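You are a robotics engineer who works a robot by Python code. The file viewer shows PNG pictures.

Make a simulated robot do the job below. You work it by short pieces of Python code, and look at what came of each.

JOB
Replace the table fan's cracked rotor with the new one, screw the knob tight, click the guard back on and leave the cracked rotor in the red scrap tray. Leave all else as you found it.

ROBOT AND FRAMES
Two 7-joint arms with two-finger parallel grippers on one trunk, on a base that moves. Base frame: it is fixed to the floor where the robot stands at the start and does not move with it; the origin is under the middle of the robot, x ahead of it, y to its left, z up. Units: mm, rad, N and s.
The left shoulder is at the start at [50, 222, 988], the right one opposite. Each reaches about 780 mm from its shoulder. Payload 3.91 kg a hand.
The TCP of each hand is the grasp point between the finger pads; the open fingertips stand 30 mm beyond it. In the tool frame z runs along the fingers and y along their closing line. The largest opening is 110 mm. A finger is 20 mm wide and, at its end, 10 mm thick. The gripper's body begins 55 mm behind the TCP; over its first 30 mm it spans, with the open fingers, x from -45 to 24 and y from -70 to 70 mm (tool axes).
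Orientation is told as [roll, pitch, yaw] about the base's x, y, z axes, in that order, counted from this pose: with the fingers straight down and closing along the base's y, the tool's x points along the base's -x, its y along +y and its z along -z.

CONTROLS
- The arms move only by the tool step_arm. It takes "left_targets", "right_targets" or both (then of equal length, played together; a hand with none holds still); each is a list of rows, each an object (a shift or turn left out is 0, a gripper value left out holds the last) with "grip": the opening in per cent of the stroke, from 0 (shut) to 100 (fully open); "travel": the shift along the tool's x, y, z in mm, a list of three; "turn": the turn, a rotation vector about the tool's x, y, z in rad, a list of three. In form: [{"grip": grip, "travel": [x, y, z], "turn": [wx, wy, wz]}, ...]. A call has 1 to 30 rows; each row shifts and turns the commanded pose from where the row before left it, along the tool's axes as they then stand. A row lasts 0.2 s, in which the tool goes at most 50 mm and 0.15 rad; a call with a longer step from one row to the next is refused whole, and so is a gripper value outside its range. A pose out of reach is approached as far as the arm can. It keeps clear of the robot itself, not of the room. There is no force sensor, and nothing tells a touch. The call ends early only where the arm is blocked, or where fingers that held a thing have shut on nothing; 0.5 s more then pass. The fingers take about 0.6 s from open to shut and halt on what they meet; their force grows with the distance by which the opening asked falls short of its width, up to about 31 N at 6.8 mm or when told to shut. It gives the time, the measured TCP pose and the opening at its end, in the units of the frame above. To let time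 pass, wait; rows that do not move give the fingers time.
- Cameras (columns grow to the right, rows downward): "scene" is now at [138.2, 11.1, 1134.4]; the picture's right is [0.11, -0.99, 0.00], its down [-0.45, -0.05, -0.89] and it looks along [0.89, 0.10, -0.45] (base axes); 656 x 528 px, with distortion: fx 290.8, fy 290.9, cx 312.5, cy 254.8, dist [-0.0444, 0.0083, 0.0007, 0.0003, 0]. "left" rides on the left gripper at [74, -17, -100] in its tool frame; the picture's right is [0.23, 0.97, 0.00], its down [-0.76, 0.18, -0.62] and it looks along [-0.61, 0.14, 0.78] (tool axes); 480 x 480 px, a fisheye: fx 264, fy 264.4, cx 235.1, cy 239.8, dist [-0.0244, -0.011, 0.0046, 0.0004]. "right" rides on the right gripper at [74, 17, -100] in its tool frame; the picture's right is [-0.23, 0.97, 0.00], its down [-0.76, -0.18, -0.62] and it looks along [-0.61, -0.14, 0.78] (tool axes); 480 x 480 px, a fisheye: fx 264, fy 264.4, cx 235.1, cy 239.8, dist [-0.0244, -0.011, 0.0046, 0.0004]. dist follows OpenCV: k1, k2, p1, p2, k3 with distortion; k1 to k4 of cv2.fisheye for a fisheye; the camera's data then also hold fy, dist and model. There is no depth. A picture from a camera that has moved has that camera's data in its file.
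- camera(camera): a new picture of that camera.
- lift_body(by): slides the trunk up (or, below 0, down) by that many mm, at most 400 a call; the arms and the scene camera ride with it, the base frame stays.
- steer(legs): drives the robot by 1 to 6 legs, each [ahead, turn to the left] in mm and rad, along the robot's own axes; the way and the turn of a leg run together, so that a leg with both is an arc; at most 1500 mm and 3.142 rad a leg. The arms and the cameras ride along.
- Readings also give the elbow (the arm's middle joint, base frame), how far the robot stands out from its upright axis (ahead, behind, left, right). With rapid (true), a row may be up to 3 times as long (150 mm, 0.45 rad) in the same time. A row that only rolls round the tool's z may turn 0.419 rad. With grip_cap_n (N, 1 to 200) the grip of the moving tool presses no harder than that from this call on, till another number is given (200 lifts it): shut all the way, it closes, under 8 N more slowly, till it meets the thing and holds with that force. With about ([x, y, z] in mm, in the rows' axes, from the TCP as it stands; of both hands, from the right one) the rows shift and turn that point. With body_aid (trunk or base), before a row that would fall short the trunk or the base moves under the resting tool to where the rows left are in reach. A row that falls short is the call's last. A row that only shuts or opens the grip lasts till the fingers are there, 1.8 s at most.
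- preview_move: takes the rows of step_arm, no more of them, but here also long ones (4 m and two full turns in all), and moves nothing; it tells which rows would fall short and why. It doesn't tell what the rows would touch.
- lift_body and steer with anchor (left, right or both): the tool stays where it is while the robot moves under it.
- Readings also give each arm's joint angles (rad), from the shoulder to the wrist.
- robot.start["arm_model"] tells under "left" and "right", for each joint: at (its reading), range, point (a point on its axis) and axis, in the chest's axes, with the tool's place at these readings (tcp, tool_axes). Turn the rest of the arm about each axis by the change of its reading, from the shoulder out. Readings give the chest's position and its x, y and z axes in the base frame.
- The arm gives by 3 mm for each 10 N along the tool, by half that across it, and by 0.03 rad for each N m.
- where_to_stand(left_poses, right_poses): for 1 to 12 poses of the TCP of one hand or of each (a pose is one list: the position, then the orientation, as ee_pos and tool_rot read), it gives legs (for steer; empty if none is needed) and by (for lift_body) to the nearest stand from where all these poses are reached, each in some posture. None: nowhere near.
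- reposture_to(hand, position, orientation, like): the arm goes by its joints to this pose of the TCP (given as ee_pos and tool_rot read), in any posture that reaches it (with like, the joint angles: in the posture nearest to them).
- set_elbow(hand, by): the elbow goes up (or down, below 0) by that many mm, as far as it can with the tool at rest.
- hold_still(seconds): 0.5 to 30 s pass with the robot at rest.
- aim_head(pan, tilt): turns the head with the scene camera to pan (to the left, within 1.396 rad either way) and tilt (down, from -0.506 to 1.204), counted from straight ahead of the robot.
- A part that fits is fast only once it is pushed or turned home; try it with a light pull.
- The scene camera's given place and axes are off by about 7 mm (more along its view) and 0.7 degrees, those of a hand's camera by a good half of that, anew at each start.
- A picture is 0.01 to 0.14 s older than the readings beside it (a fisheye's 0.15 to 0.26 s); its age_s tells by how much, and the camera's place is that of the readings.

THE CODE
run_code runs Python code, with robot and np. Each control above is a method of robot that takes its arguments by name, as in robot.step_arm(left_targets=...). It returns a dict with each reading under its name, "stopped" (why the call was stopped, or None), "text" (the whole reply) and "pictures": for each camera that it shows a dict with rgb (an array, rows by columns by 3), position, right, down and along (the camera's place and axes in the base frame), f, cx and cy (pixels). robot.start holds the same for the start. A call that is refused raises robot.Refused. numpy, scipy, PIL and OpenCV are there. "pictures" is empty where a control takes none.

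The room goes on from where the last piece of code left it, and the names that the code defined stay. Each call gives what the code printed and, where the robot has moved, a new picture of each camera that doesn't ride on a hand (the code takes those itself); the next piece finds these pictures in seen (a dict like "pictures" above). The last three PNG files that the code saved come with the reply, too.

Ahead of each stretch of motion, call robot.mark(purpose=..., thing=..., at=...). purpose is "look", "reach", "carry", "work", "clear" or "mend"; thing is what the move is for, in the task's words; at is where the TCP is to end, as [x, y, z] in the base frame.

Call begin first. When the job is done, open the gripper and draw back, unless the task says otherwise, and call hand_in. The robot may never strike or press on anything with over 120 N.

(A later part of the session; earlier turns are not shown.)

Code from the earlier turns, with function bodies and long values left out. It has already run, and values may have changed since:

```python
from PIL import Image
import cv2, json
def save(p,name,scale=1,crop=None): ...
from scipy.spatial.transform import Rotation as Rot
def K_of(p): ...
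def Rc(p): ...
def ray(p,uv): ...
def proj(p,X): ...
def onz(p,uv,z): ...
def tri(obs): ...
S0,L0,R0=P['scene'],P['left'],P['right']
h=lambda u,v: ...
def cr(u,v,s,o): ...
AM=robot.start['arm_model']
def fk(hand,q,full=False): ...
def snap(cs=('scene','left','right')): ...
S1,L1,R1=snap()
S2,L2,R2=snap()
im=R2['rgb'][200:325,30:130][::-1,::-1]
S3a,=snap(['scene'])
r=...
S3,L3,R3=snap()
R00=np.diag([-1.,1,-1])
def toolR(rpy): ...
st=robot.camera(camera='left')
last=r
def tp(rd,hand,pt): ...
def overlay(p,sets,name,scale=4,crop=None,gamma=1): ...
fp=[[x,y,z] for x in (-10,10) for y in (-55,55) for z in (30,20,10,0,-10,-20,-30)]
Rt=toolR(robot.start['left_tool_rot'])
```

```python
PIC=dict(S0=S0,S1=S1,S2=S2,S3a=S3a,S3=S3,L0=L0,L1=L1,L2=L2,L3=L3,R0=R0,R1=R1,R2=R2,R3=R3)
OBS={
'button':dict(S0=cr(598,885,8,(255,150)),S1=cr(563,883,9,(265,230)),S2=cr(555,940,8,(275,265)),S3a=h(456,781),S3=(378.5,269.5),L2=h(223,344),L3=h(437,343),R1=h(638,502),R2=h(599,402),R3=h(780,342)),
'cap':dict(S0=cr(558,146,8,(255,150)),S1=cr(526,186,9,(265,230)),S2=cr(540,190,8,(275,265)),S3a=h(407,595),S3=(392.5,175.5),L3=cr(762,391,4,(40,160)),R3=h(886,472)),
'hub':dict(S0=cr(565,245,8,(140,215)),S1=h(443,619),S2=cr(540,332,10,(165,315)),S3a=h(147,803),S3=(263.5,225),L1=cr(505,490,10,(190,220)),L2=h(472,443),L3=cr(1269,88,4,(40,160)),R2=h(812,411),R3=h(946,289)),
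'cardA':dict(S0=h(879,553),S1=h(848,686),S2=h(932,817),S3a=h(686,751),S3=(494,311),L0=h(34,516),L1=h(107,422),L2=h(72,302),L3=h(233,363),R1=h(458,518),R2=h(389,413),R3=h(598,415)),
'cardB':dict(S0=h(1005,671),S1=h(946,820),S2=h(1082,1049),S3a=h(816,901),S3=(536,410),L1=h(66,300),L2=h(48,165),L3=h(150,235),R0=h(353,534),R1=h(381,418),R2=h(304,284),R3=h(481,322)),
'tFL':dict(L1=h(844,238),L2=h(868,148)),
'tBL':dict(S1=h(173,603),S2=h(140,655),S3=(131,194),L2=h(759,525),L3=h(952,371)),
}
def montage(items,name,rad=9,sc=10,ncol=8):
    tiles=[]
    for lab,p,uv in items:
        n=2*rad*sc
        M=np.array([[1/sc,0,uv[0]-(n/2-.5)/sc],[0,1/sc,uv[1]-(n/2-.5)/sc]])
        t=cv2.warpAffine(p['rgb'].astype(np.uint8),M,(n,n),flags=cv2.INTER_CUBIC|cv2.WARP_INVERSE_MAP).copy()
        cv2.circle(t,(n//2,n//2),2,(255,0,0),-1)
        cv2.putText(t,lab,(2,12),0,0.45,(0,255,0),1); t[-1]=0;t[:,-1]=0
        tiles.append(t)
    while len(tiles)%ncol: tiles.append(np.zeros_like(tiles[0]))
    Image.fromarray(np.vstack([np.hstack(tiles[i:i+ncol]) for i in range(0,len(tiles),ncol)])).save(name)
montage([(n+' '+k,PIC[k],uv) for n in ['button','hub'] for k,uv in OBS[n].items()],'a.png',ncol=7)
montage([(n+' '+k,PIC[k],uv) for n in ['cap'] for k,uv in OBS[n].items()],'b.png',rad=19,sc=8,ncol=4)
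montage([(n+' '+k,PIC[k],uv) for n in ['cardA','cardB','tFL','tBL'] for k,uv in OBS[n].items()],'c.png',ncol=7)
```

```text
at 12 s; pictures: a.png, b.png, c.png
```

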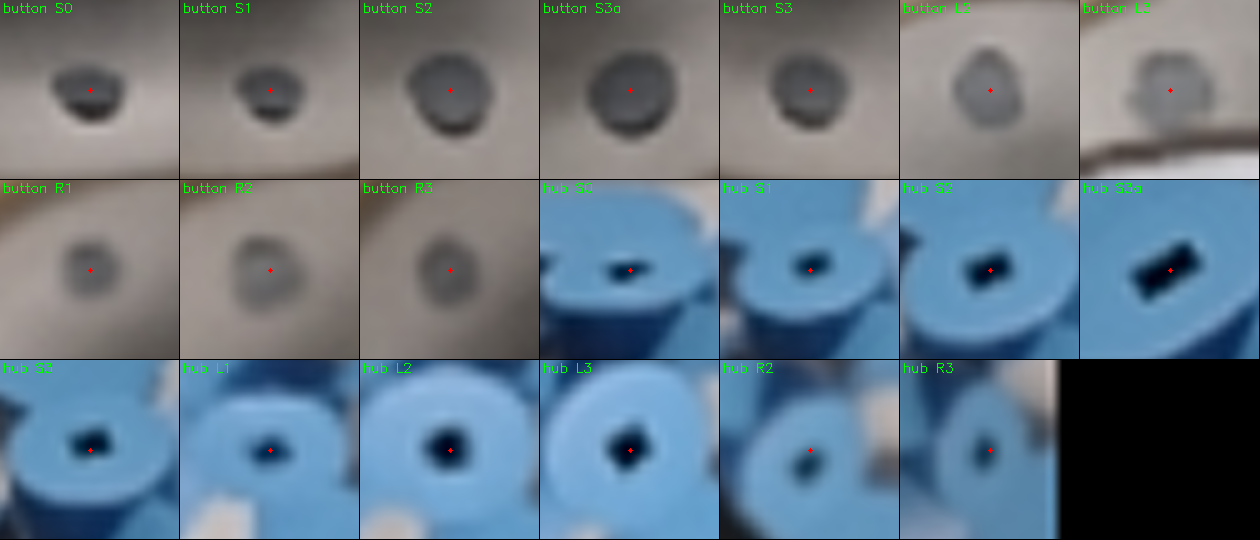

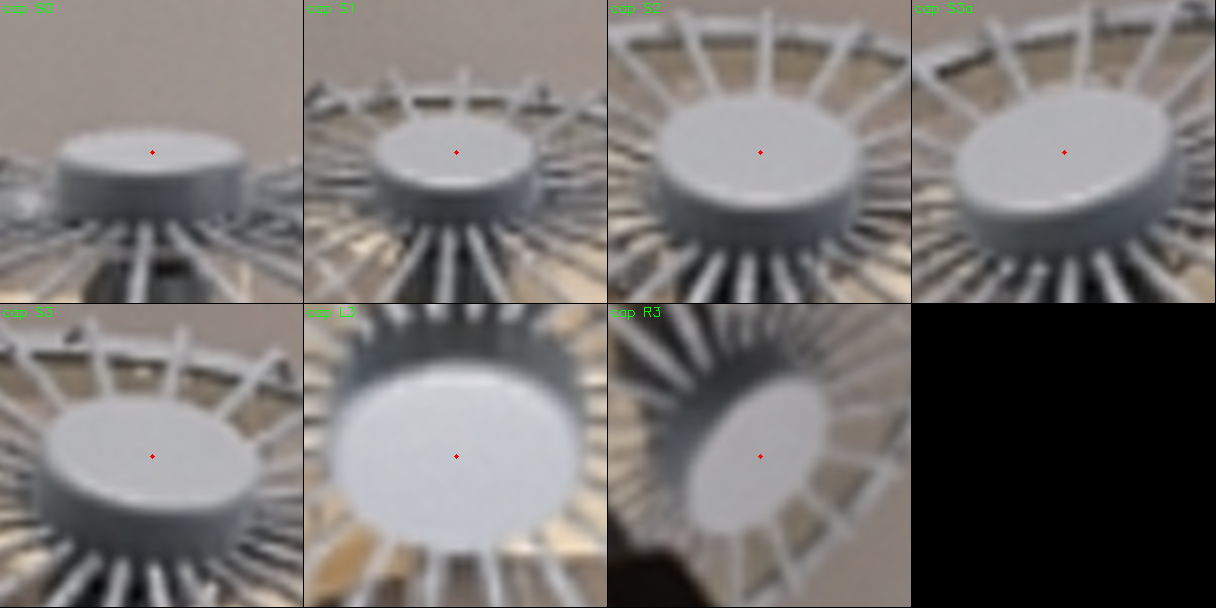

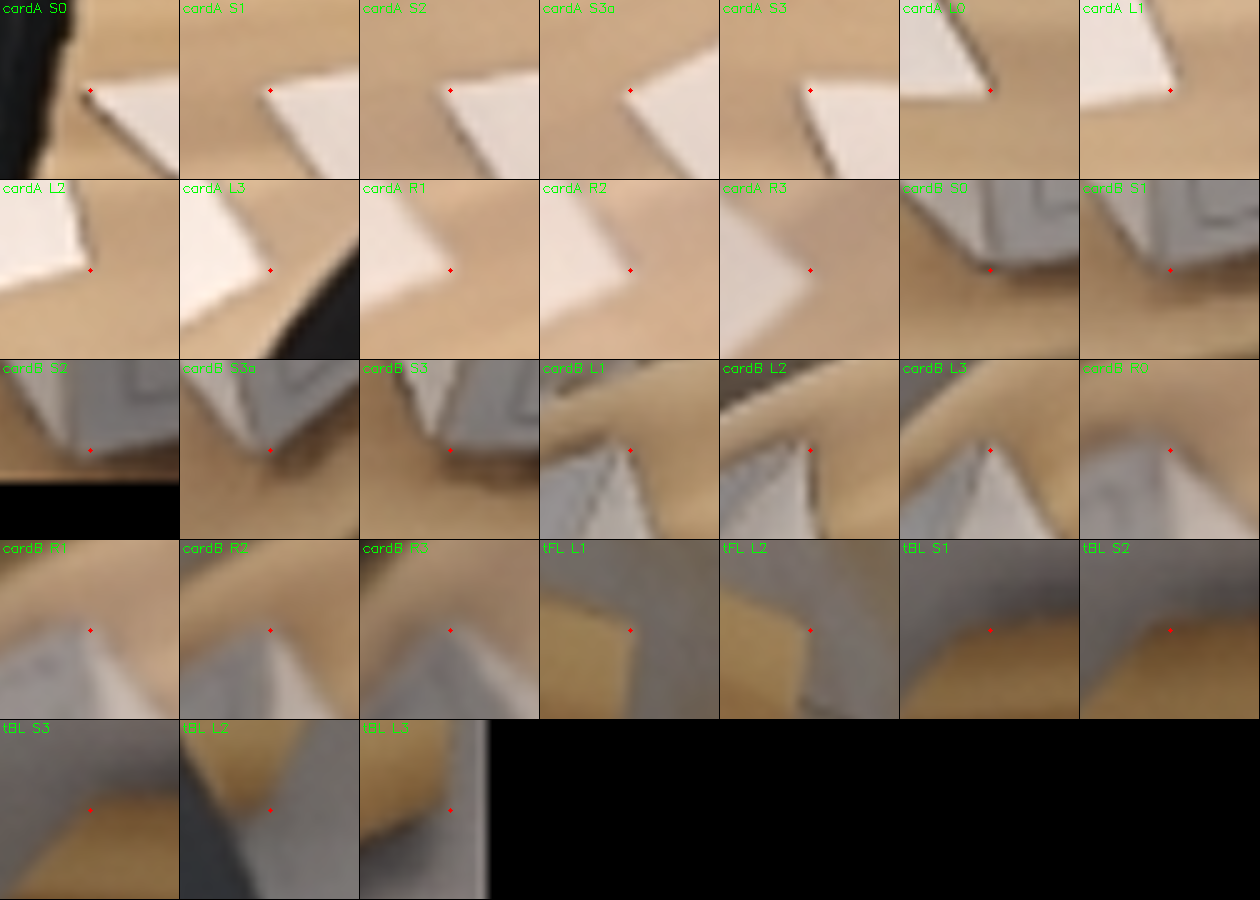

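```python
from scipy.optimize import least_squares
def adj(n,k,dx,dy): OBS[n][k]=(OBS[n][k][0]+dx,OBS[n][k][1]+dy)
for a in [('button','S0',-.2,-.4),('button','S1',0,-.3),('button','S2',0,-.1),('button','S3a',.2,-.1),('button','S3',0,-.3),('button','L2',-.1,0),('button','L3',.2,.2),('button','R2',-.3,.4),
 ('hub','S0',-.3,0),('hub','S1',.2,-.5),('hub','S2',-.1,0),('hub','S3a',-.4,0),('hub','S3',0,-.6),('hub','L2',-.3,-.2),('hub','L3',-.1,-.3),('hub','R2',-.3,1.5),('hub','R3',-.5,.2),
 ('cap','S3',0,-.4),('cap','S2',-.1,-.1),('cap','R3',-.3,0),
 ('cardA','S0',-.8,-.3),('cardA','S1',-.8,-.2),('cardA','S2',-1.,-.4),('cardA','S3a',-.9,.5),('cardA','S3',-1.1,-1.1),('cardA','L0',.3,.7),('cardA','L1',.9,.2),('cardA','L2',-.3,-.5),('cardA','L3',-.1,0),('cardA','R1',.2,0),('cardA','R2',.1,.4),('cardA','R3',.6,1.2),
 ('cardB','S0',0,-.4),('cardB','S1',-.9,-.1),('cardB','S2',-1.8,.5),('cardB','S3a',-.8,.5),('cardB','S3',-.9,-.3),('cardB','L1',-.8,-1.),('cardB','L2',-.6,-1.),('cardB','L3',-.2,-1.),('cardB','R0',-.7,-1.8),('cardB','R1',-.1,-.7),('cardB','R2',0,-.7),('cardB','R3',.4,-.7)]: adj(*a)
del OBS['tBL']
SIG={'cardB':0.8,'tFL':0.8}
FING={'L':[((10,-1),cr(410,76,4,(40,160))),((-10,-1),cr(407,190,4,(40,160))),((10,1),cr(1177,234,4,(40,160))),((-10,1),cr(1124,326,4,(40,160)))],
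      'R':[((10,-1),cr(305,230,4,(70,150))),((-10,-1),cr(354,326,4,(70,150))),((10,1),cr(1070,76,4,(70,150))),((-10,1),cr(1073,192,4,(70,150)))]}
# fingers in the scene camera: (scene pic, hand pic, (x,sign), uv)
SF=[('S3','L3',(10,1),cr(158,592,6,(290,0))),('S3','L3',(-10,1),cr(224,568,6,(290,0))),('S3','L3',(10,-1),cr(732,762,6,(290,0))),
    ('S0','L0',(10,1),h(134,540)),('S0','L0',(-10,1),h(166,522)),('S0','L0',(10,-1),h(346,548)),('S0','R0',(10,1),h(850,648)),('S0','R0',(10,-1),h(1187,666)),('S0','R0',(-10,-1),h(1149,630))]
MOUNT={'L':(np.array([74,-17,-100.]),np.array([[0.227,-0.762,-0.607],[0.974,0.177,0.141],[0,-0.623,0.782]])),
       'R':(np.array([74,17,-100.]),np.array([[-0.227,-0.762,-0.607],[0.974,-0.177,-0.141],[0,-0.623,0.782]]))}
for k in MOUNT:
    u,s,vt=np.linalg.svd(MOUNT[k][1]); MOUNT[k]=(MOUNT[k][0],u@vt)
def tool_of(p,c):
    Rt=Rc(p)@MOUNT[c][1].T
    return p['position']-Rt@MOUNT[c][0],Rt
def apply(p,e,d=None):
    R=Rc(p); pos=np.array(p['position'],float)
    if d is not None: pos=pos+d[:3]; R=Rot.from_rotvec(d[3:]).as_matrix()@R
    q=dict(p); q['position']=pos+R@e[:3]; R=R@Rot.from_rotvec(e[3:6]).as_matrix()
    q['right'],q['down'],q['along']=R.T
    if len(e)>6: q['f']=p['f']*(1+e[6]); q['fy']=p['fy']*(1+e[6])
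    return q
def BA(verbose=True,pn=0.8,rn=0.001,fs=0.003):
    names=list(OBS); pics=sorted({k for n in OBS for k in OBS[n]}|{s[0] for s in SF}|{s[1] for s in SF})
    X0=[tri([(PIC[k],uv) for k,uv in OBS[n].items()])[0] for n in names]
    x0=np.r_[np.zeros(21),30,55,np.zeros(6*len(pics)),np.ravel(X0)]
    def un(x):
        E=dict(S=x[0:7],L=x[7:14],R=x[14:21]); D={k:x[23+6*i:29+6*i] for i,k in enumerate(pics)}
        return E,D,dict(zip(names,x[23+6*len(pics):].reshape(-1,3)))
    def f(x,show=False):
        E,D,X=un(x); res=[]
        Q={k:apply(PIC[k],E[k[0]],D[k]) for k in pics}
        for k in pics:
            ns=[n for n in names if k in OBS[n]]
            if not ns: continue
            e=proj(Q[k],np.array([X[n] for n in ns]))-np.array([OBS[n][k] for n in ns]); res+=list((e/np.array([SIG.get(n,0.35) for n in ns])[:,None]).ravel())
            if show: print(k,{n:tuple(v.round(1).tolist()) for n,v in zip(ns,e)},D[k][:3].round(1))
        for c in 'LR':
            p=dict(PIC[c+'0']);p['position']=MOUNT[c][0];p['right'],p['down'],p['along']=MOUNT[c][1].T
            e=proj(apply(p,E[c]),np.array([[a[0],a[1]*x[22],x[21]] for a,uv in FING[c]]))-np.array([uv for a,uv in FING[c]]); res+=list(e.ravel()/0.8)
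            if show: print('fing',c,e.ravel().round(1))
        for sk,hk,a,uv in SF:
            t,Rt=tool_of(apply(PIC[hk],np.zeros(6),D[hk]),hk[0]); e=proj(Q[sk],t+Rt@np.array([a[0],a[1]*x[22],x[21]]))-uv; res+=list(e/0.8)
            if show: print('sf',sk,hk,e.round(1))
        res+=list(E['S']/[7,7,10,.012,.012,.012,fs])
        for c in 'LR': res+=list(E[c]/[4,4,6,.008,.008,.008,fs])
        res+=[(x[21]-30)/1.0,(x[22]-55)/.3]
        for k in pics: res+=list(D[k]/([pn]*3+[rn]*3))
        return np.array(res)
    s=least_squares(f,x0,x_scale='jac')
    if verbose: f(s.x,True)
    E,D,X=un(s.x); sd=np.sqrt(np.diag(np.linalg.inv(s.jac.T@s.jac)))
    print('cost',2*s.cost,len(s.fun)-len(x0)); print(E,s.x[21:23]); print(sd[:21]); print(X)
    return E,D,X
E,D,X=BA()
```

```text
L0 {'cardA': (-0.0, -0.1)} [ 0.2 -0.4  0.5]
L1 {'hub': (0.1, 0.1), 'cardA': (0.1, -0.1), 'cardB': (-0.1, 0.5), 'tFL': (0.4, 0.1)} [0.1 0.3 0.2]
L2 {'button': (-0.1, 0.1), 'hub': (0.1, 0.0), 'cardA': (-0.1, -0.0), 'cardB': (-0.4, -0.1), 'tFL': (-0.3, -0.1)} [ 0.1 -0.3  0.3]
L3 {'button': (0.2, -0.1), 'cap': (0.0, 0.0), 'hub': (-0.0, -0.1), 'cardA': (-0.0, 0.1), 'cardB': (0.0, -0.2)} [-0.2 -0.  -0.3]
R0 {'cardB': (-0.8, 0.3)} [-0.1 -0.1 -0.5]
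R1 {'button': (0.2, 0.3), 'cardA': (0.1, -0.2), 'cardB': (-0.8, -0.7)} [-0.1  0.2  0.1]
R2 {'button': (0.0, -0.1), 'hub': (0.0, -0.2), 'cardA': (0.1, 0.4), 'cardB': (-0.4, -0.3)} [-0.   0.2  0. ]
R3 {'button': (0.3, 0.4), 'cap': (-0.2, -0.2), 'hub': (-0.1, 0.1), 'cardA': (0.1, -0.1), 'cardB': (-0.5, -0.5)} [ 0.   0.1 -0.3]
S0 {'button': (0.1, 0.1), 'cap': (-0.0, -0.0), 'hub': (-0.0, -0.1), 'cardA': (0.0, 0.0), 'cardB': (-0.0, -0.0)} [-0.4 -0.2 -0. ]
S1 {'button': (0.1, 0.2), 'cap': (-0.1, -0.1), 'hub': (0.1, 0.0), 'cardA': (-0.1, -0.1), 'cardB': (-0.3, 0.1)} [ 0.   0.1 -0.1]
S2 {'button': (0.1, 0.1), 'cap': (-0.1, -0.1), 'hub': (0.0, 0.0), 'cardA': (-0.0, -0.1), 'cardB': (-0.3, -0.2)} [ 0.3  0.  -0.1]
S3 {'button': (0.1, 0.0), 'cap': (0.1, 0.2), 'hub': (0.1, -0.1), 'cardA': (0.0, 0.1), 'cardB': (-0.5, -0.4)} [ 0.2 -0.  -0.3]
S3a {'button': (-0.1, 0.2), 'cap': (-0.0, -0.2), 'hub': (-0.1, -0.1), 'cardA': (0.2, -0.0), 'cardB': (-0.3, -0.2)} [-0.   0.1  0.4]
fing L [ 0.6 -1.1 -0.1  1.  -0.5 -1.1 -0.4  1.2]
fing R [ 0.1 -1.2  0.2  1.  -0.3 -0.6 -0.2  1. ]
sf S3 L3 [0. 0.]
sf S3 L3 [ 0.4 -0.5]
sf S3 L3 [-0.8  0.1]
sf S0 L0 [ 0.7 -0.2]
sf S0 L0 [-0.  -0.7]
sf S0 L0 [-0.9  1.5]
sf S0 R0 [0.1 0.5]
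sf S0 R0 [0.8 0.1]
sf S0 R0 [-0.7 -1. ]
cost 69.6469380015509 122
{'S': array([ 2.964, -0.978, 20.519, -0.01 ,  0.021,  0.01 ,  0.001]), 'L': array([-2.38 , -5.55 ,  1.596, -0.002,  0.001, -0.002, -0.003]), 'R': array([-3.869,  0.332,  1.255, -0.003,  0.002, -0.003,  0.   ])} [29.546 55.813]
[1.023 1.25  1.289 0.002 0.002 0.002 0.002 0.518 0.741 1.19  0.003 0.003 0.002 0.002 0.504 0.743 1.178 0.003 0.002 0.002 0.002]
{'button': array([740.174,  24.142, 808.611]), 'cap': array([ 803.378,   42.458, 1001.634]), 'hub': array([789.473, 326.837, 809.119]), 'cardA': array([ 733.31 , -222.71 ,  783.555]), 'cardB': array([ 549.679, -277.513,  782.574]), 'tFL': array([265.022, 638.958, 781.414])}
at 12 s; pictures: none, as the robot has not moved
```

```python
for c in 'LR': FING[c]=[((np.sign(a[0])*9.2,a[1]),uv) for a,uv in FING[c]]
SF=[(a,b,(np.sign(c[0])*9.2,c[1]),d) for a,b,c,d in SF]
E,D,X=BA(False)
def C(k): return apply(PIC[k],E[k[0]],D.get(k))
def circ(c,r,z,n=48): a=np.linspace(0,2*np.pi,n,endpoint=False); return np.c_[c[0]+r*np.cos(a),c[1]+r*np.sin(a),np.full(n,z)]
F=X['cap'][:2]
sets=[circ(F,25.5,X['cap'][2],24),circ(F,26,X['cap'][2]-16,24),circ(F,122,958),circ(F,122,946),circ(F,82,782),circ(F,108,905)]
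overlay(C('L3'),sets,'a.png',7,(150,150,315,300))
overlay(C('S0'),sets,'b.png',8,(255,150,395,290))
overlay(C('S3a'),sets,'c.png',8,(130,270,280,420));
```

```text
cost 51.919889392800684 122
{'S': array([ 3.316, -1.402, 21.074, -0.011,  0.02 ,  0.01 ,  0.001]), 'L': array([-2.464, -5.514,  2.562, -0.001,  0.001, -0.002, -0.003]), 'R': array([-3.863,  0.347,  2.213, -0.003,  0.002, -0.003, -0.   ])} [29.505 55.559]
[1.024 1.25  1.29  0.002 0.002 0.002 0.002 0.515 0.739 1.188 0.003 0.003 0.002 0.002 0.501 0.741 1.176 0.003 0.002 0.002 0.002]
{'button': array([740.398,  24.271, 808.046]), 'cap': array([ 803.632,   42.489, 1001.13 ]), 'hub': array([789.55 , 326.986, 808.759]), 'cardA': array([ 733.516, -222.588,  782.935]), 'cardB': array([ 549.851, -277.386,  782.148]), 'tFL': array([265.13 , 638.903, 781.447])}
at 12 s; pictures: a.png, b.png, c.png
```

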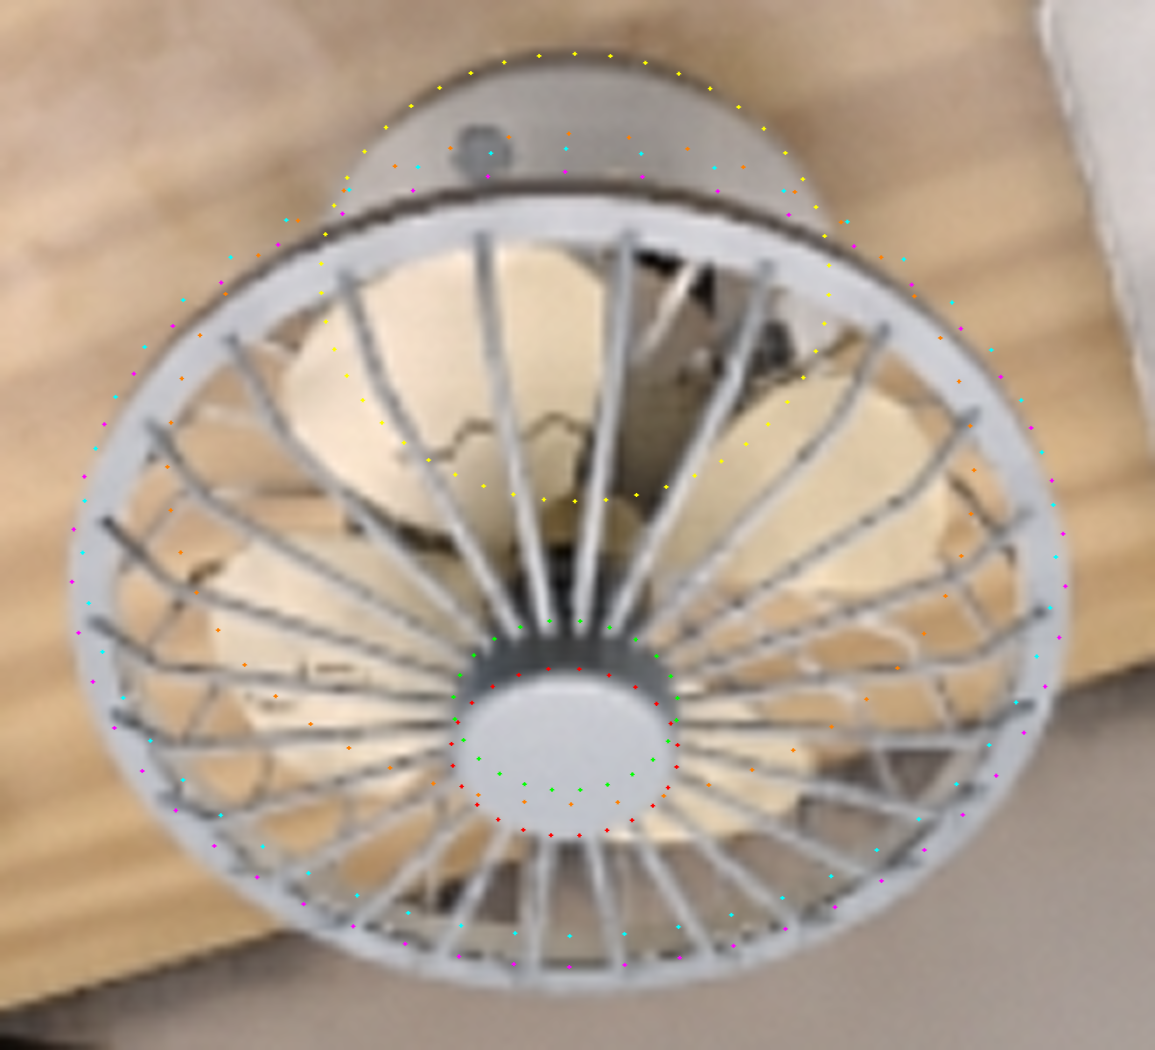

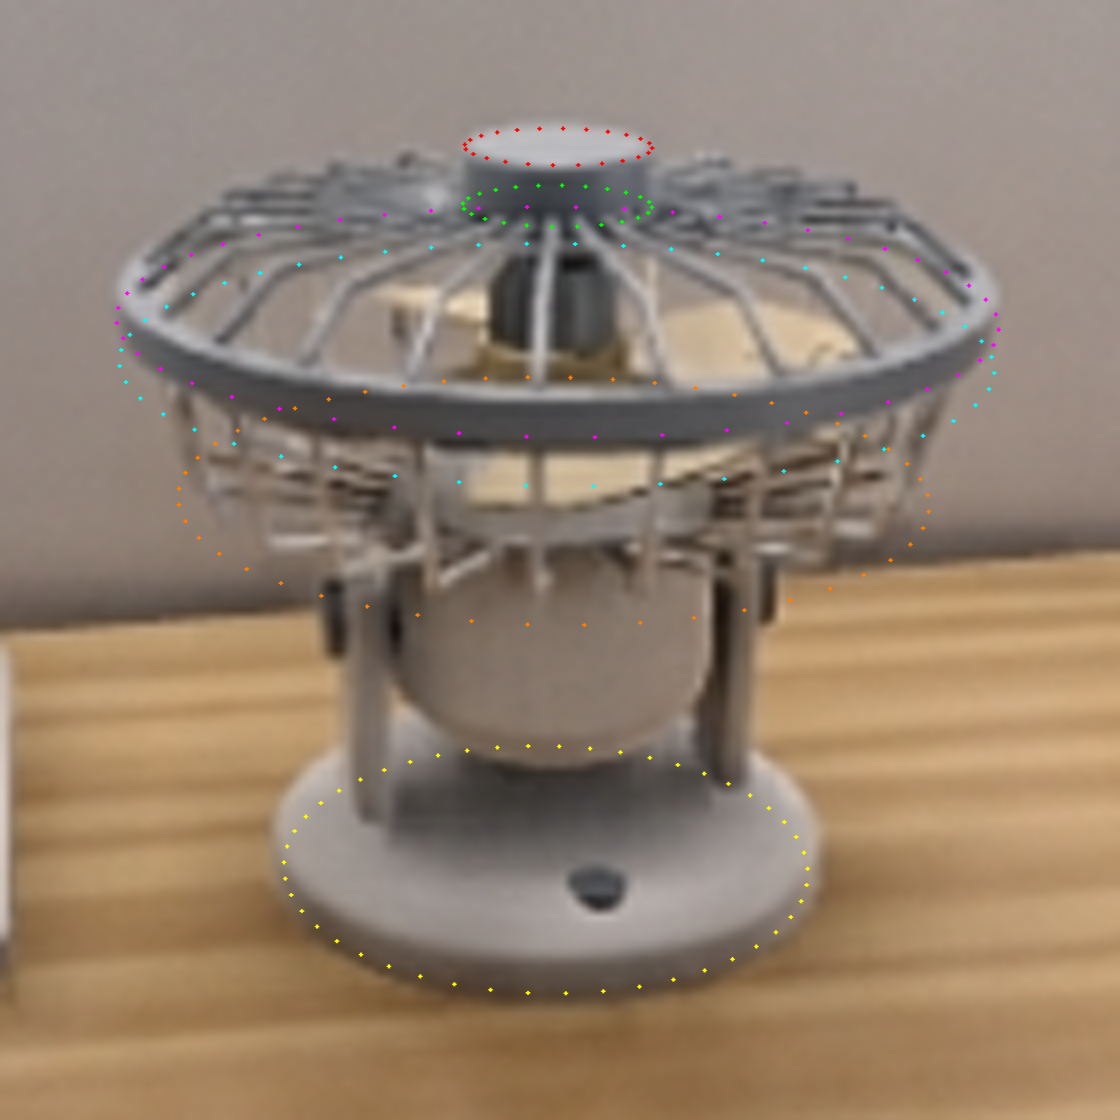

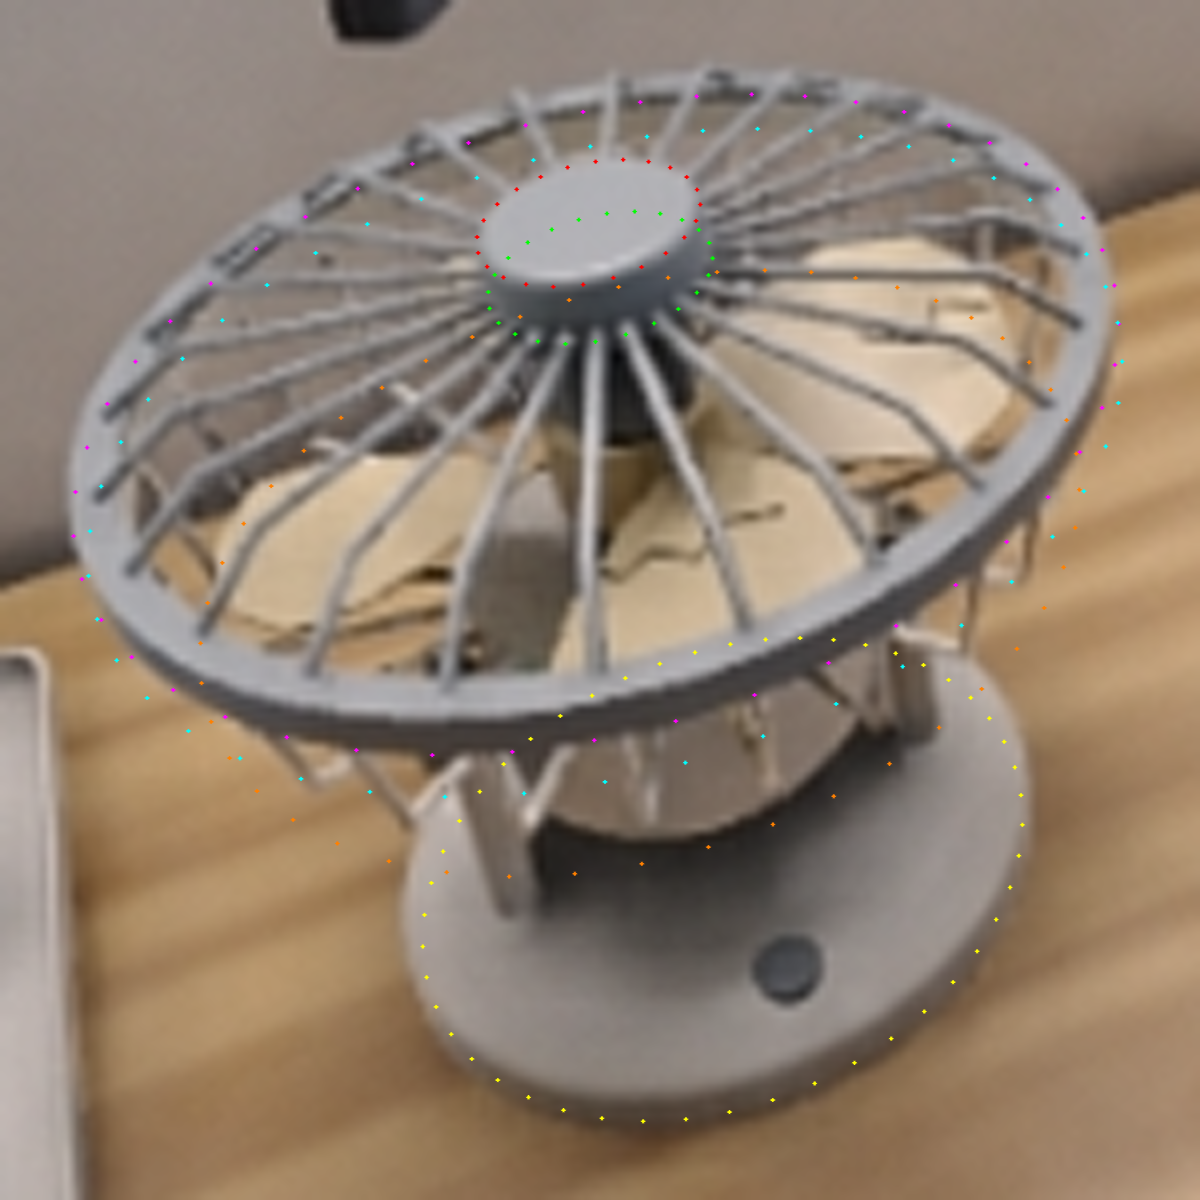

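```python
from scipy.spatial.transform import Slerp
from scipy.interpolate import CubicSpline, PchipInterpolator
RD=last
def chest(rd): return np.array(rd['chest position']),np.array(rd['chest axes']).T
def fkw(hand,rd):
    c,Rch=chest(rd);p,R=fk(hand,rd[hand+'_joint angles']);return c+Rch@p,Rch@R
def rpy(R): return Rot.from_matrix(R@R00).as_euler('xyz')
print(fkw('left',RD)[0],rpy(fkw('left',RD)[1]),tool_of(L3,'L')[0],RD['left_ee_pos'])
def ik(hand,pos,R,q0=None,rd=None,w=0.5):
    rd=rd or RD; c,Rch=chest(rd); p=Rch.T@(np.array(pos)-c); Rl=Rch.T@R
    rg=np.array(AM[hand]['range']); q0=np.clip(np.array(rd[hand+'_joint angles'] if q0 is None else q0),rg[:,0]+1e-3,rg[:,1]-1e-3)
    def f(q):
        a,B=fk(hand,q); return np.r_[a-p,200*Rot.from_matrix(B@Rl.T).as_rotvec(),w*(q-q0)]
    s=least_squares(f,q0,bounds=(rg[:,0],rg[:,1])); return s.x,np.linalg.norm(s.fun[:6]),c+Rch@fk(hand,s.x,True)[2][3]
for pos in [[803.6,42.5,1075],[803.6,42.5,1019],[803.6,42.5,965],[789.5,327,822],[490,510,830],[570,120,845],[600,280,830]]:
    print(pos,*ik('left',pos,toolR([0,0,-0.35])))
CMD={'left':[(np.array(RD['left_ee_pos'])+tool_of(L3,'L')[0])/2,toolR(RD['left_tool_rot'])],'right':[np.array(RD['right_ee_pos']),toolR(RD['right_tool_rot'])]}
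LOG=[]
def rows_from(hand,poses,grips=None):
    p,R=CMD[hand]; rows=[]
    for i,(p1,R1) in enumerate(poses):
        row={'travel':(R.T@(np.array(p1)-p)).tolist(),'turn':Rot.from_matrix(R.T@R1).as_rotvec().tolist()}
        if grips is not None and grips[i] is not None: row['grip']=float(grips[i])
        rows.append(row); p,R=np.array(p1,float),R1
    return rows
def bez(pts,rad=40,m=12):
    pts=[np.array(p,float) for p in pts]; out=[pts[0]]
    for i in range(1,len(pts)-1):
        a,b,c=pts[i-1:i+2]; la,lc=np.linalg.norm(a-b),np.linalg.norm(c-b)
        ri=rad[i-1] if np.ndim(rad) else rad
        da=min(ri,la*(0.5 if i>1 else .98)); dc=min(ri,lc*(0.5 if i<len(pts)-2 else .98))
        A=b+(a-b)/la*da; Cc=b+(c-b)/lc*dc
        out+=[(1-t)**2*A+2*t*(1-t)*b+t*t*Cc for t in np.linspace(0,1,m)]
    return np.array(out+[pts[-1]])
def plan(hand,way,dyaw=0,R1=None,step=30,n=None,rad=40,span=(0,1),wstep=0.12):
    # smooth path through way points; orientation: slerp to R1, plus dyaw about the vertical
    p0,R0_=CMD[hand]; Pp=bez([p0]+list(way),rad)
    s=np.r_[0,np.cumsum(np.linalg.norm(np.diff(Pp,axis=0),axis=1))]; L=s[-1]
    rv=np.zeros(3) if R1 is None else Rot.from_matrix(R1@R0_.T).as_rotvec()
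    ang=np.linalg.norm(rv+[0,0,dyaw])/(span[1]-span[0])
    if n is None: n=int(max(2,np.ceil(1.25*L/step),np.ceil(1.25*ang/wstep)))
    t=np.arange(1,n+1)/n; a=0.2
    u=np.where(t<a,t*t/(2*a),np.where(t>1-a,1-a-(1-t)**2/(2*a),t-a/2))/(1-a)
    out=[]
    for ui in u:
        p=np.array([np.interp(ui*L,s,Pp[:,k]) for k in range(3)]) if L>1e-6 else p0.copy()
        w=np.clip((ui-span[0])/(span[1]-span[0]),0,1)
        out.append((p,Rot.from_rotvec([0,0,dyaw*w]).as_matrix()@Rot.from_rotvec(rv*w).as_matrix()@R0_))
    return out
def report(r,hand):
    print('t',r['t'],hand,'pos',r[hand+'_ee_pos'],'rot',r[hand+'_tool_rot'],'w',r[hand+'_grip_width'],'| cmd',CMD[hand][0].round(1),rpy(CMD[hand][1]),'\n  q',r[hand+'_joint angles'],'elb',r[hand+'_elbow'],'chest',r['chest position'],'STOP:',r['stopped'])
def run(hand,poses,grip=None,**kw):
    global RD
    if grip is None or np.ndim(grip)==0: grip=[grip]*len(poses)
    for i in range(0,len(poses),30):
        ps=poses[i:i+30]
        r=robot.step_arm(**{hand+'_targets':rows_from(hand,ps,grip[i:i+30])},**kw); RD=r
        CMD[hand]=[np.array(ps[-1][0],float),ps[-1][1]]
        LOG.append((hand,CMD[hand][0].copy(),CMD[hand][1].copy(),{k:v for k,v in r.items() if k!='pictures'}))
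        if r['stopped'] or 'short' in r['text']:
            print(r['text'])
            if 'commanded pose is now the measured' in r['text']: CMD[hand]=[np.array(r[hand+'_ee_pos']),toolR(r[hand+'_tool_rot'])]
            break
    report(r,hand); return r
def prev(hand,poses):
    k=max(1,int(np.ceil(len(poses)/30))); ps=poses[::-1][::k][::-1]
    print(robot.preview_move(**{hand+'_targets':rows_from(hand,ps)})['text'])
def G(mm): return float(np.clip(mm/110*100,0,100))
def pic(c,name):
    PIC[name]=robot.camera(camera=c)['pictures'][c]; return C(name)
ps=plan('left',[[803.6,42.5,1120],[803.6,42.5,1060]],R1=toolR([0,0,-0.2]),rad=80)
prev('left',ps)
```

```text
[ 605.085   78.086 1212.513] [ 0.    -0.001 -0.356] [ 606.071   77.124 1212.057] [603.8, 78.4, 1211.6]
[803.6, 42.5, 1075] [ 1.713  0.519 -1.572  0.927 -1.513  1.7   -2.724] 0.0038843574223841656 [ 584.197  226.305 1226.849]
[803.6, 42.5, 1019] [ 1.618  0.541 -1.593  0.97  -1.539  1.596 -2.706] 0.0034173384810026425 [ 585.775  231.882 1201.099]
[803.6, 42.5, 965] [ 1.528  0.538 -1.615  0.964 -1.563  1.495 -2.708] 0.003375762711656914 [ 585.883  230.933 1176.638]
[789.5, 327, 822] [ 1.304  1.076 -1.804  1.102 -1.571  1.064 -3.002] 27.001568544943403 [ 520.054  380.735 1142.747]
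[490, 510, 830] [-0.15   2.002 -1.232  1.872 -1.571  0.161 -3.002] 28.16306879779297 [ 408.016  449.71  1293.935]
[570, 120, 845] [ 1.262  1.089 -1.782  2.09  -1.953  1.232 -2.053] 0.0027626862441118803 [ 516.068  384.311 1137.704]
[600, 280, 830] [ 1.324  1.485 -1.916  1.946 -1.834  1.035 -2.598] 0.002918144283223943 [ 431.379  458.768 1171.525]
every row is in reach
at 12 s; pictures: scene
```

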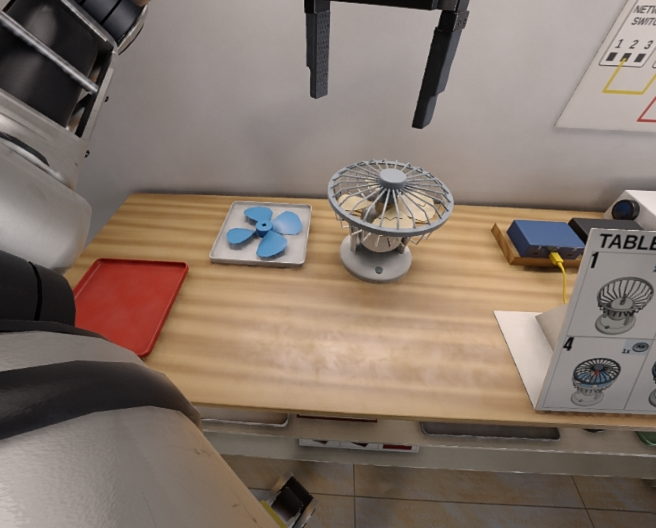

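```python
robot.mark(purpose='reach',thing='guard',at=[803.6,42.5,1019])
ps=plan('left',[[803.6,42.5,1110],[803.6,42.5,1048]],R1=toolR([0,0,0.3]),rad=80,step=35)
r=run('left',ps,list(np.linspace(100,G(70),len(ps))))
L4=pic('left','L4');S4=pic('scene','S4');R4=pic('right','R4')
print(tool_of(PIC['L4'],'L')[0],fkw('left',r)[0])
sets=[circ(F,25,1001,36),circ(F,120.5,967,72)]
overlay(L4,sets,'a.png',3,(60,60,420,340))
overlay(S4,sets+[tp(r,'left',[[x,y,30] for x in(-9,9) for y in(-35,35)])],'b.png',7,(315,100,465,290));
```

```text
t 14.8 left pos [804.3, 43.9, 1049.0] rot [-0.002, -0.003, 0.3] w 70.0 | cmd [ 803.6   42.5 1048. ] [0.  0.  0.3] 
  q [1.733, 0.532, -1.73, 0.958, -1.415, 1.587, -2.07] elb [582.4, 229.4, 1230.0] chest [164.4, 5.0, 1190.0] STOP: None
[ 802.976   44.15  1047.849] [ 802.984   42.77  1048.325]
at 15 s; pictures: scene, a.png, b.png
```

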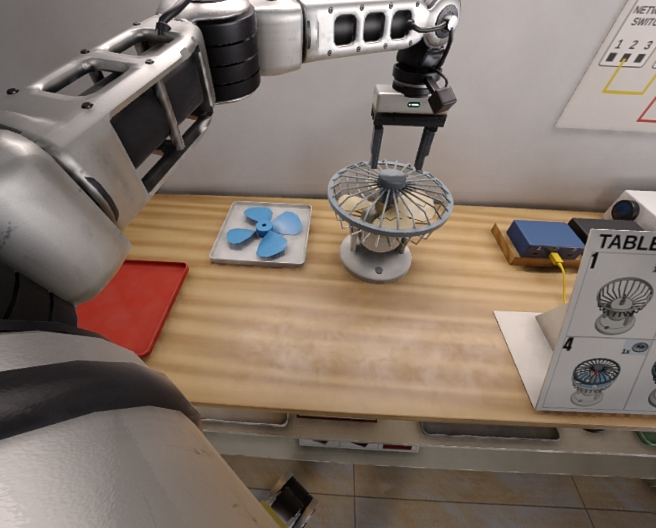

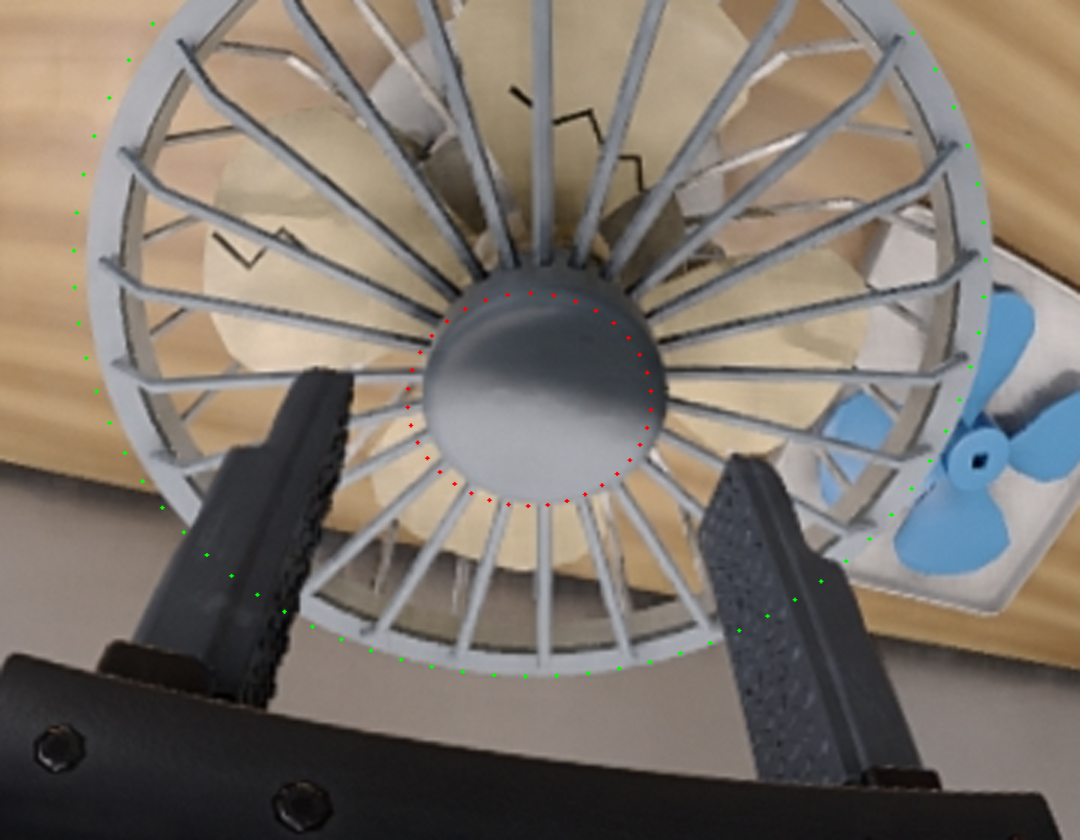

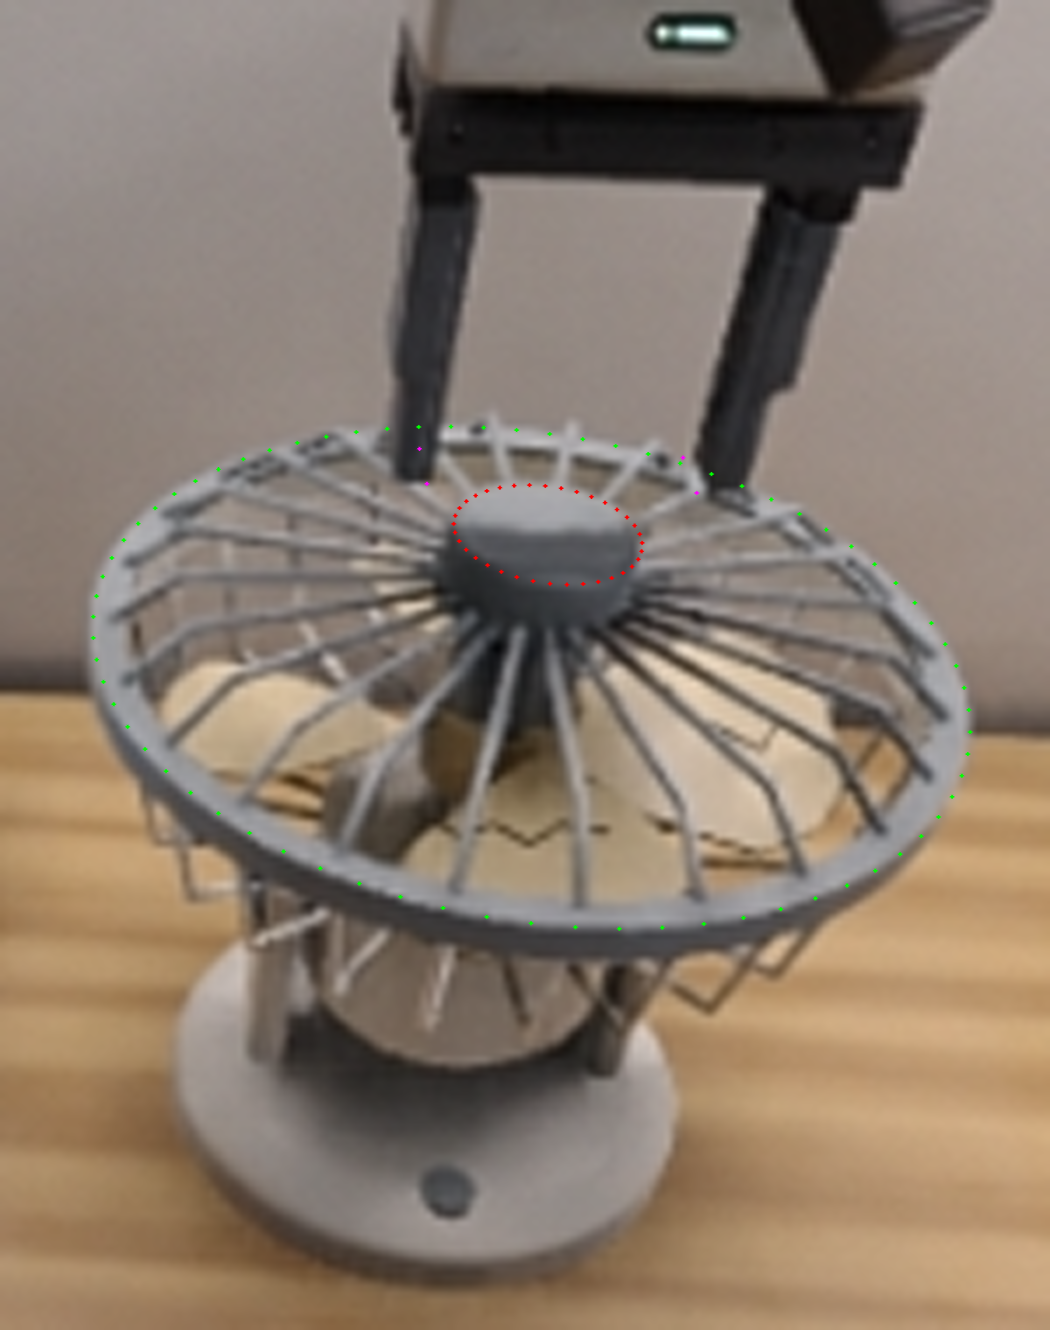

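```python
from scipy.ndimage import map_coordinates, gaussian_filter
TC={'L4':(CMD['left'][0].copy(),CMD['left'][1].copy())}
def Cc(k,pose=None):
    t,Rt=pose or TC[k]; c=k[0]; p=dict(PIC[k]); p['position']=t+Rt@MOUNT[c][0]; p['right'],p['down'],p['along']=(Rt@MOUNT[c][1]).T
    return apply(p,E[c])
def lpic(name,navg=3):
    ps=[robot.camera(camera='left')['pictures']['left'] for i in range(navg)]
    p=dict(ps[-1]); p['rgb']=np.mean([q['rgb'].astype(float) for q in ps],axis=0).round().astype(np.uint8)
    PIC[name]=p; TC[name]=(CMD['left'][0].copy(),CMD['left'][1].copy()); return Cc(name)
def edges(p,c,r,z,angs,w=4,pol=0,thr=4):
    im=gaussian_filter(p['rgb'].astype(float),(0.6,0.6,0)); out=[]
    for a in np.radians(angs):
        d=np.array([np.cos(a),np.sin(a),0]); X0=np.r_[c[:2],z]+r*d
        u0=proj(p,X0); tg=proj(p,X0+0.1*np.array([-d[1],d[0],0]))-u0; n=np.array([tg[1],-tg[0]]); n/=np.linalg.norm(n)
        if n@(proj(p,X0+d*.1)-u0)<0: n=-n
        if not(w<u0[0]<im.shape[1]-w and w<u0[1]<im.shape[0]-w): continue
        s=np.arange(-w,w+.01,.1); uv=u0+s[:,None]*n
        pr=np.array([map_coordinates(im[...,k],[uv[:,1],uv[:,0]],order=1) for k in range(3)])
        g=np.gradient(gaussian_filter(pr,(0,5),mode='nearest'),.1,axis=1)
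        m=np.linalg.norm(g,axis=0)/1.73 if pol==0 else pol*g.mean(0)
        i=np.argmax(m)
        if m[i]>thr and 4<i<len(s)-5: out.append(uv[i])
    return np.array(out)
def fitc(p,uv,c,r,z,free='xyr'):
    def un(x):
        d=dict(x=c[0],y=c[1],r=r,z=z); d.update(zip(free,x)); return d
    def f(x):
        d=un(x); Q=onz(p,uv,d['z']); return np.hypot(Q[:,0]-d['x'],Q[:,1]-d['y'])-d['r']
    s=least_squares(f,[dict(x=c[0],y=c[1],r=r,z=z)[k] for k in free],loss='cauchy',f_scale=0.3)
    d=un(s.x); return np.array([d['x'],d['y'],d['r'],d['z'],np.median(np.abs(s.fun)),len(uv)])
def cfit(p,c,r,z,angs=np.arange(0,360,4),free='xyr',w=(5,2.5),**k):
    for wi in w:
        uv=edges(p,c,r,z,angs,wi,**k); o=fitc(p,uv,c,r,z,free); c,r,z=o[:2],o[2],o[3]
    return o
p=Cc('L4')
c0=onz(p,cr(544,397,3,(60,60)),1001);print(c0)
o1=cfit(p,c0,25,999.5,np.arange(-100,100,3));print(o1)
o2=cfit(p,c0,120.5,967,np.arange(0,360,2));print(o2)
for k in ['L3','S3','S3a','S2']: print(k,cfit(C(k),F,120.5,967,np.arange(0,360,2),w=(2,1.5)))
overlay(p,[circ(o1,o1[2],o1[3],36),circ(o2,o2[2],o2[3],72),circ(o1,25,987,36)],'a.png',3,(60,0,420,340));
```

```text
[ 800.512   42.376 1001.   ]
[802.221  43.868  25.794 999.5     0.094  59.   ]
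[802.116  43.884 119.822 967.      0.093 160.   ]
L3 [805.063  42.551 121.359 967.      0.235 180.   ]
S3 [803.895  42.927 121.153 967.      0.352 172.   ]
S3a [804.065  42.504 121.089 967.      0.227 170.   ]
S2 [804.328  42.911 121.228 967.      0.265 175.   ]
at 15 s; pictures: a.png
```

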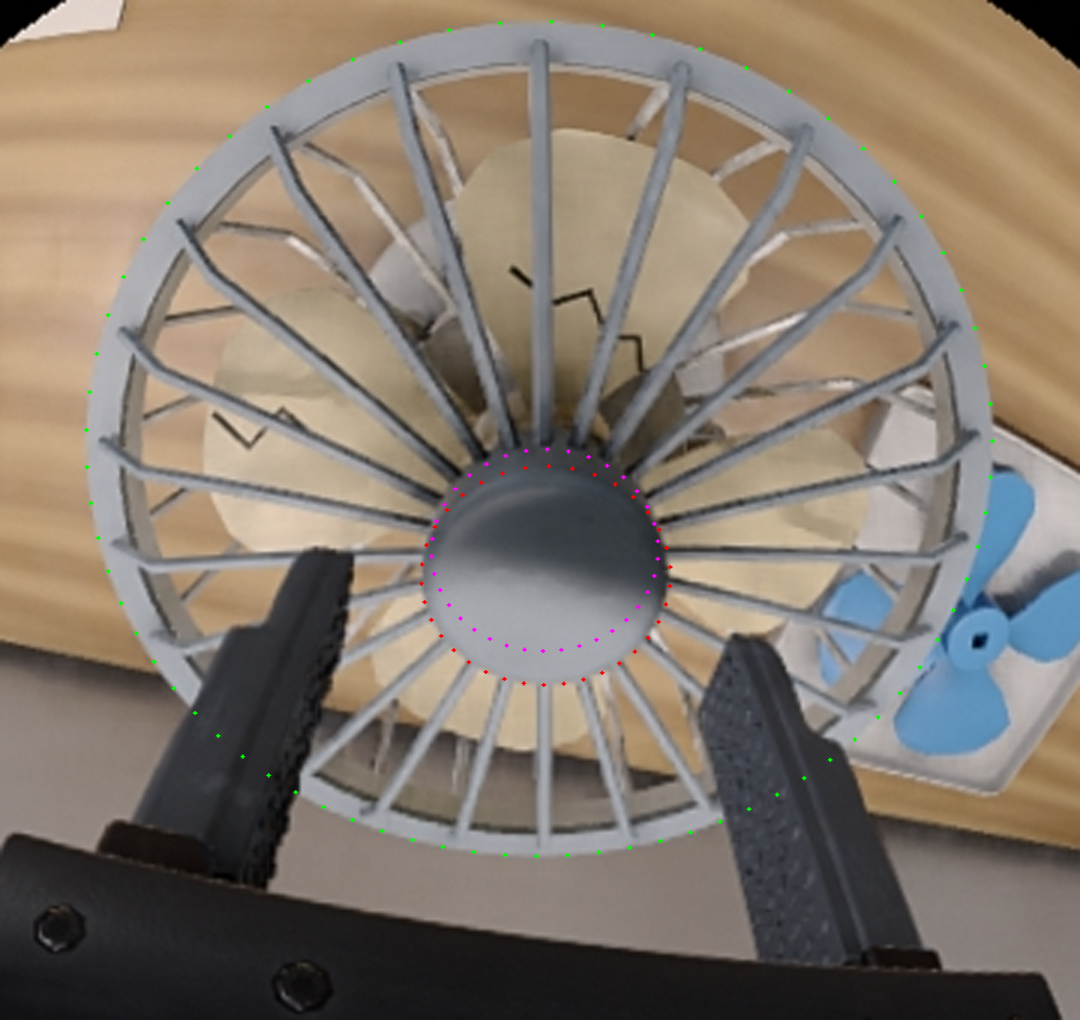

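```python
F=np.array([802.6,44.0])
r=run('left',plan('left',[[*F,1035],[*F,1018]],n=4,rad=8))
La=lpic('L5a')
r=run('left',[tuple(CMD['left'])],0)
L5=lpic('L5');S5=pic('scene','S5');R5=pic('right','R5')
print(cfit(La,F,120.5,966,np.arange(0,360,2)),cfit(L5,F,120.5,966,np.arange(0,360,2)))
save(L5,'a.png',3,(60,0,420,340)); save(S5,'b.png',7,(315,120,465,290)); save(R5,'c.png',8,(360,145,480,265))
```

```text
t 16.0 left pos [802.0, 44.0, 1017.8] rot [-0.002, -0.005, 0.3] w 70.0 | cmd [ 802.6   44.  1018. ] [0.  0.  0.3] 
  q [1.682, 0.545, -1.738, 0.984, -1.435, 1.531, -2.058] elb [583.9, 233.2, 1215.6] chest [164.5, 4.9, 1190.0] STOP: None
t 16.9 left pos [802.0, 44.2, 1017.9] rot [-0.001, -0.005, 0.3] w 49.3 | cmd [ 802.6   44.  1018. ] [0.  0.  0.3] 
  q [1.684, 0.545, -1.738, 0.983, -1.435, 1.532, -2.058] elb [583.9, 233.2, 1215.6] chest [164.5, 4.9, 1190.0] STOP: None
[803.14   44.752 121.056 966.      0.106 149.   ] [803.303  44.477 121.347 966.      0.127 153.   ]
at 17 s; pictures: scene, a.png, b.png, c.png
```

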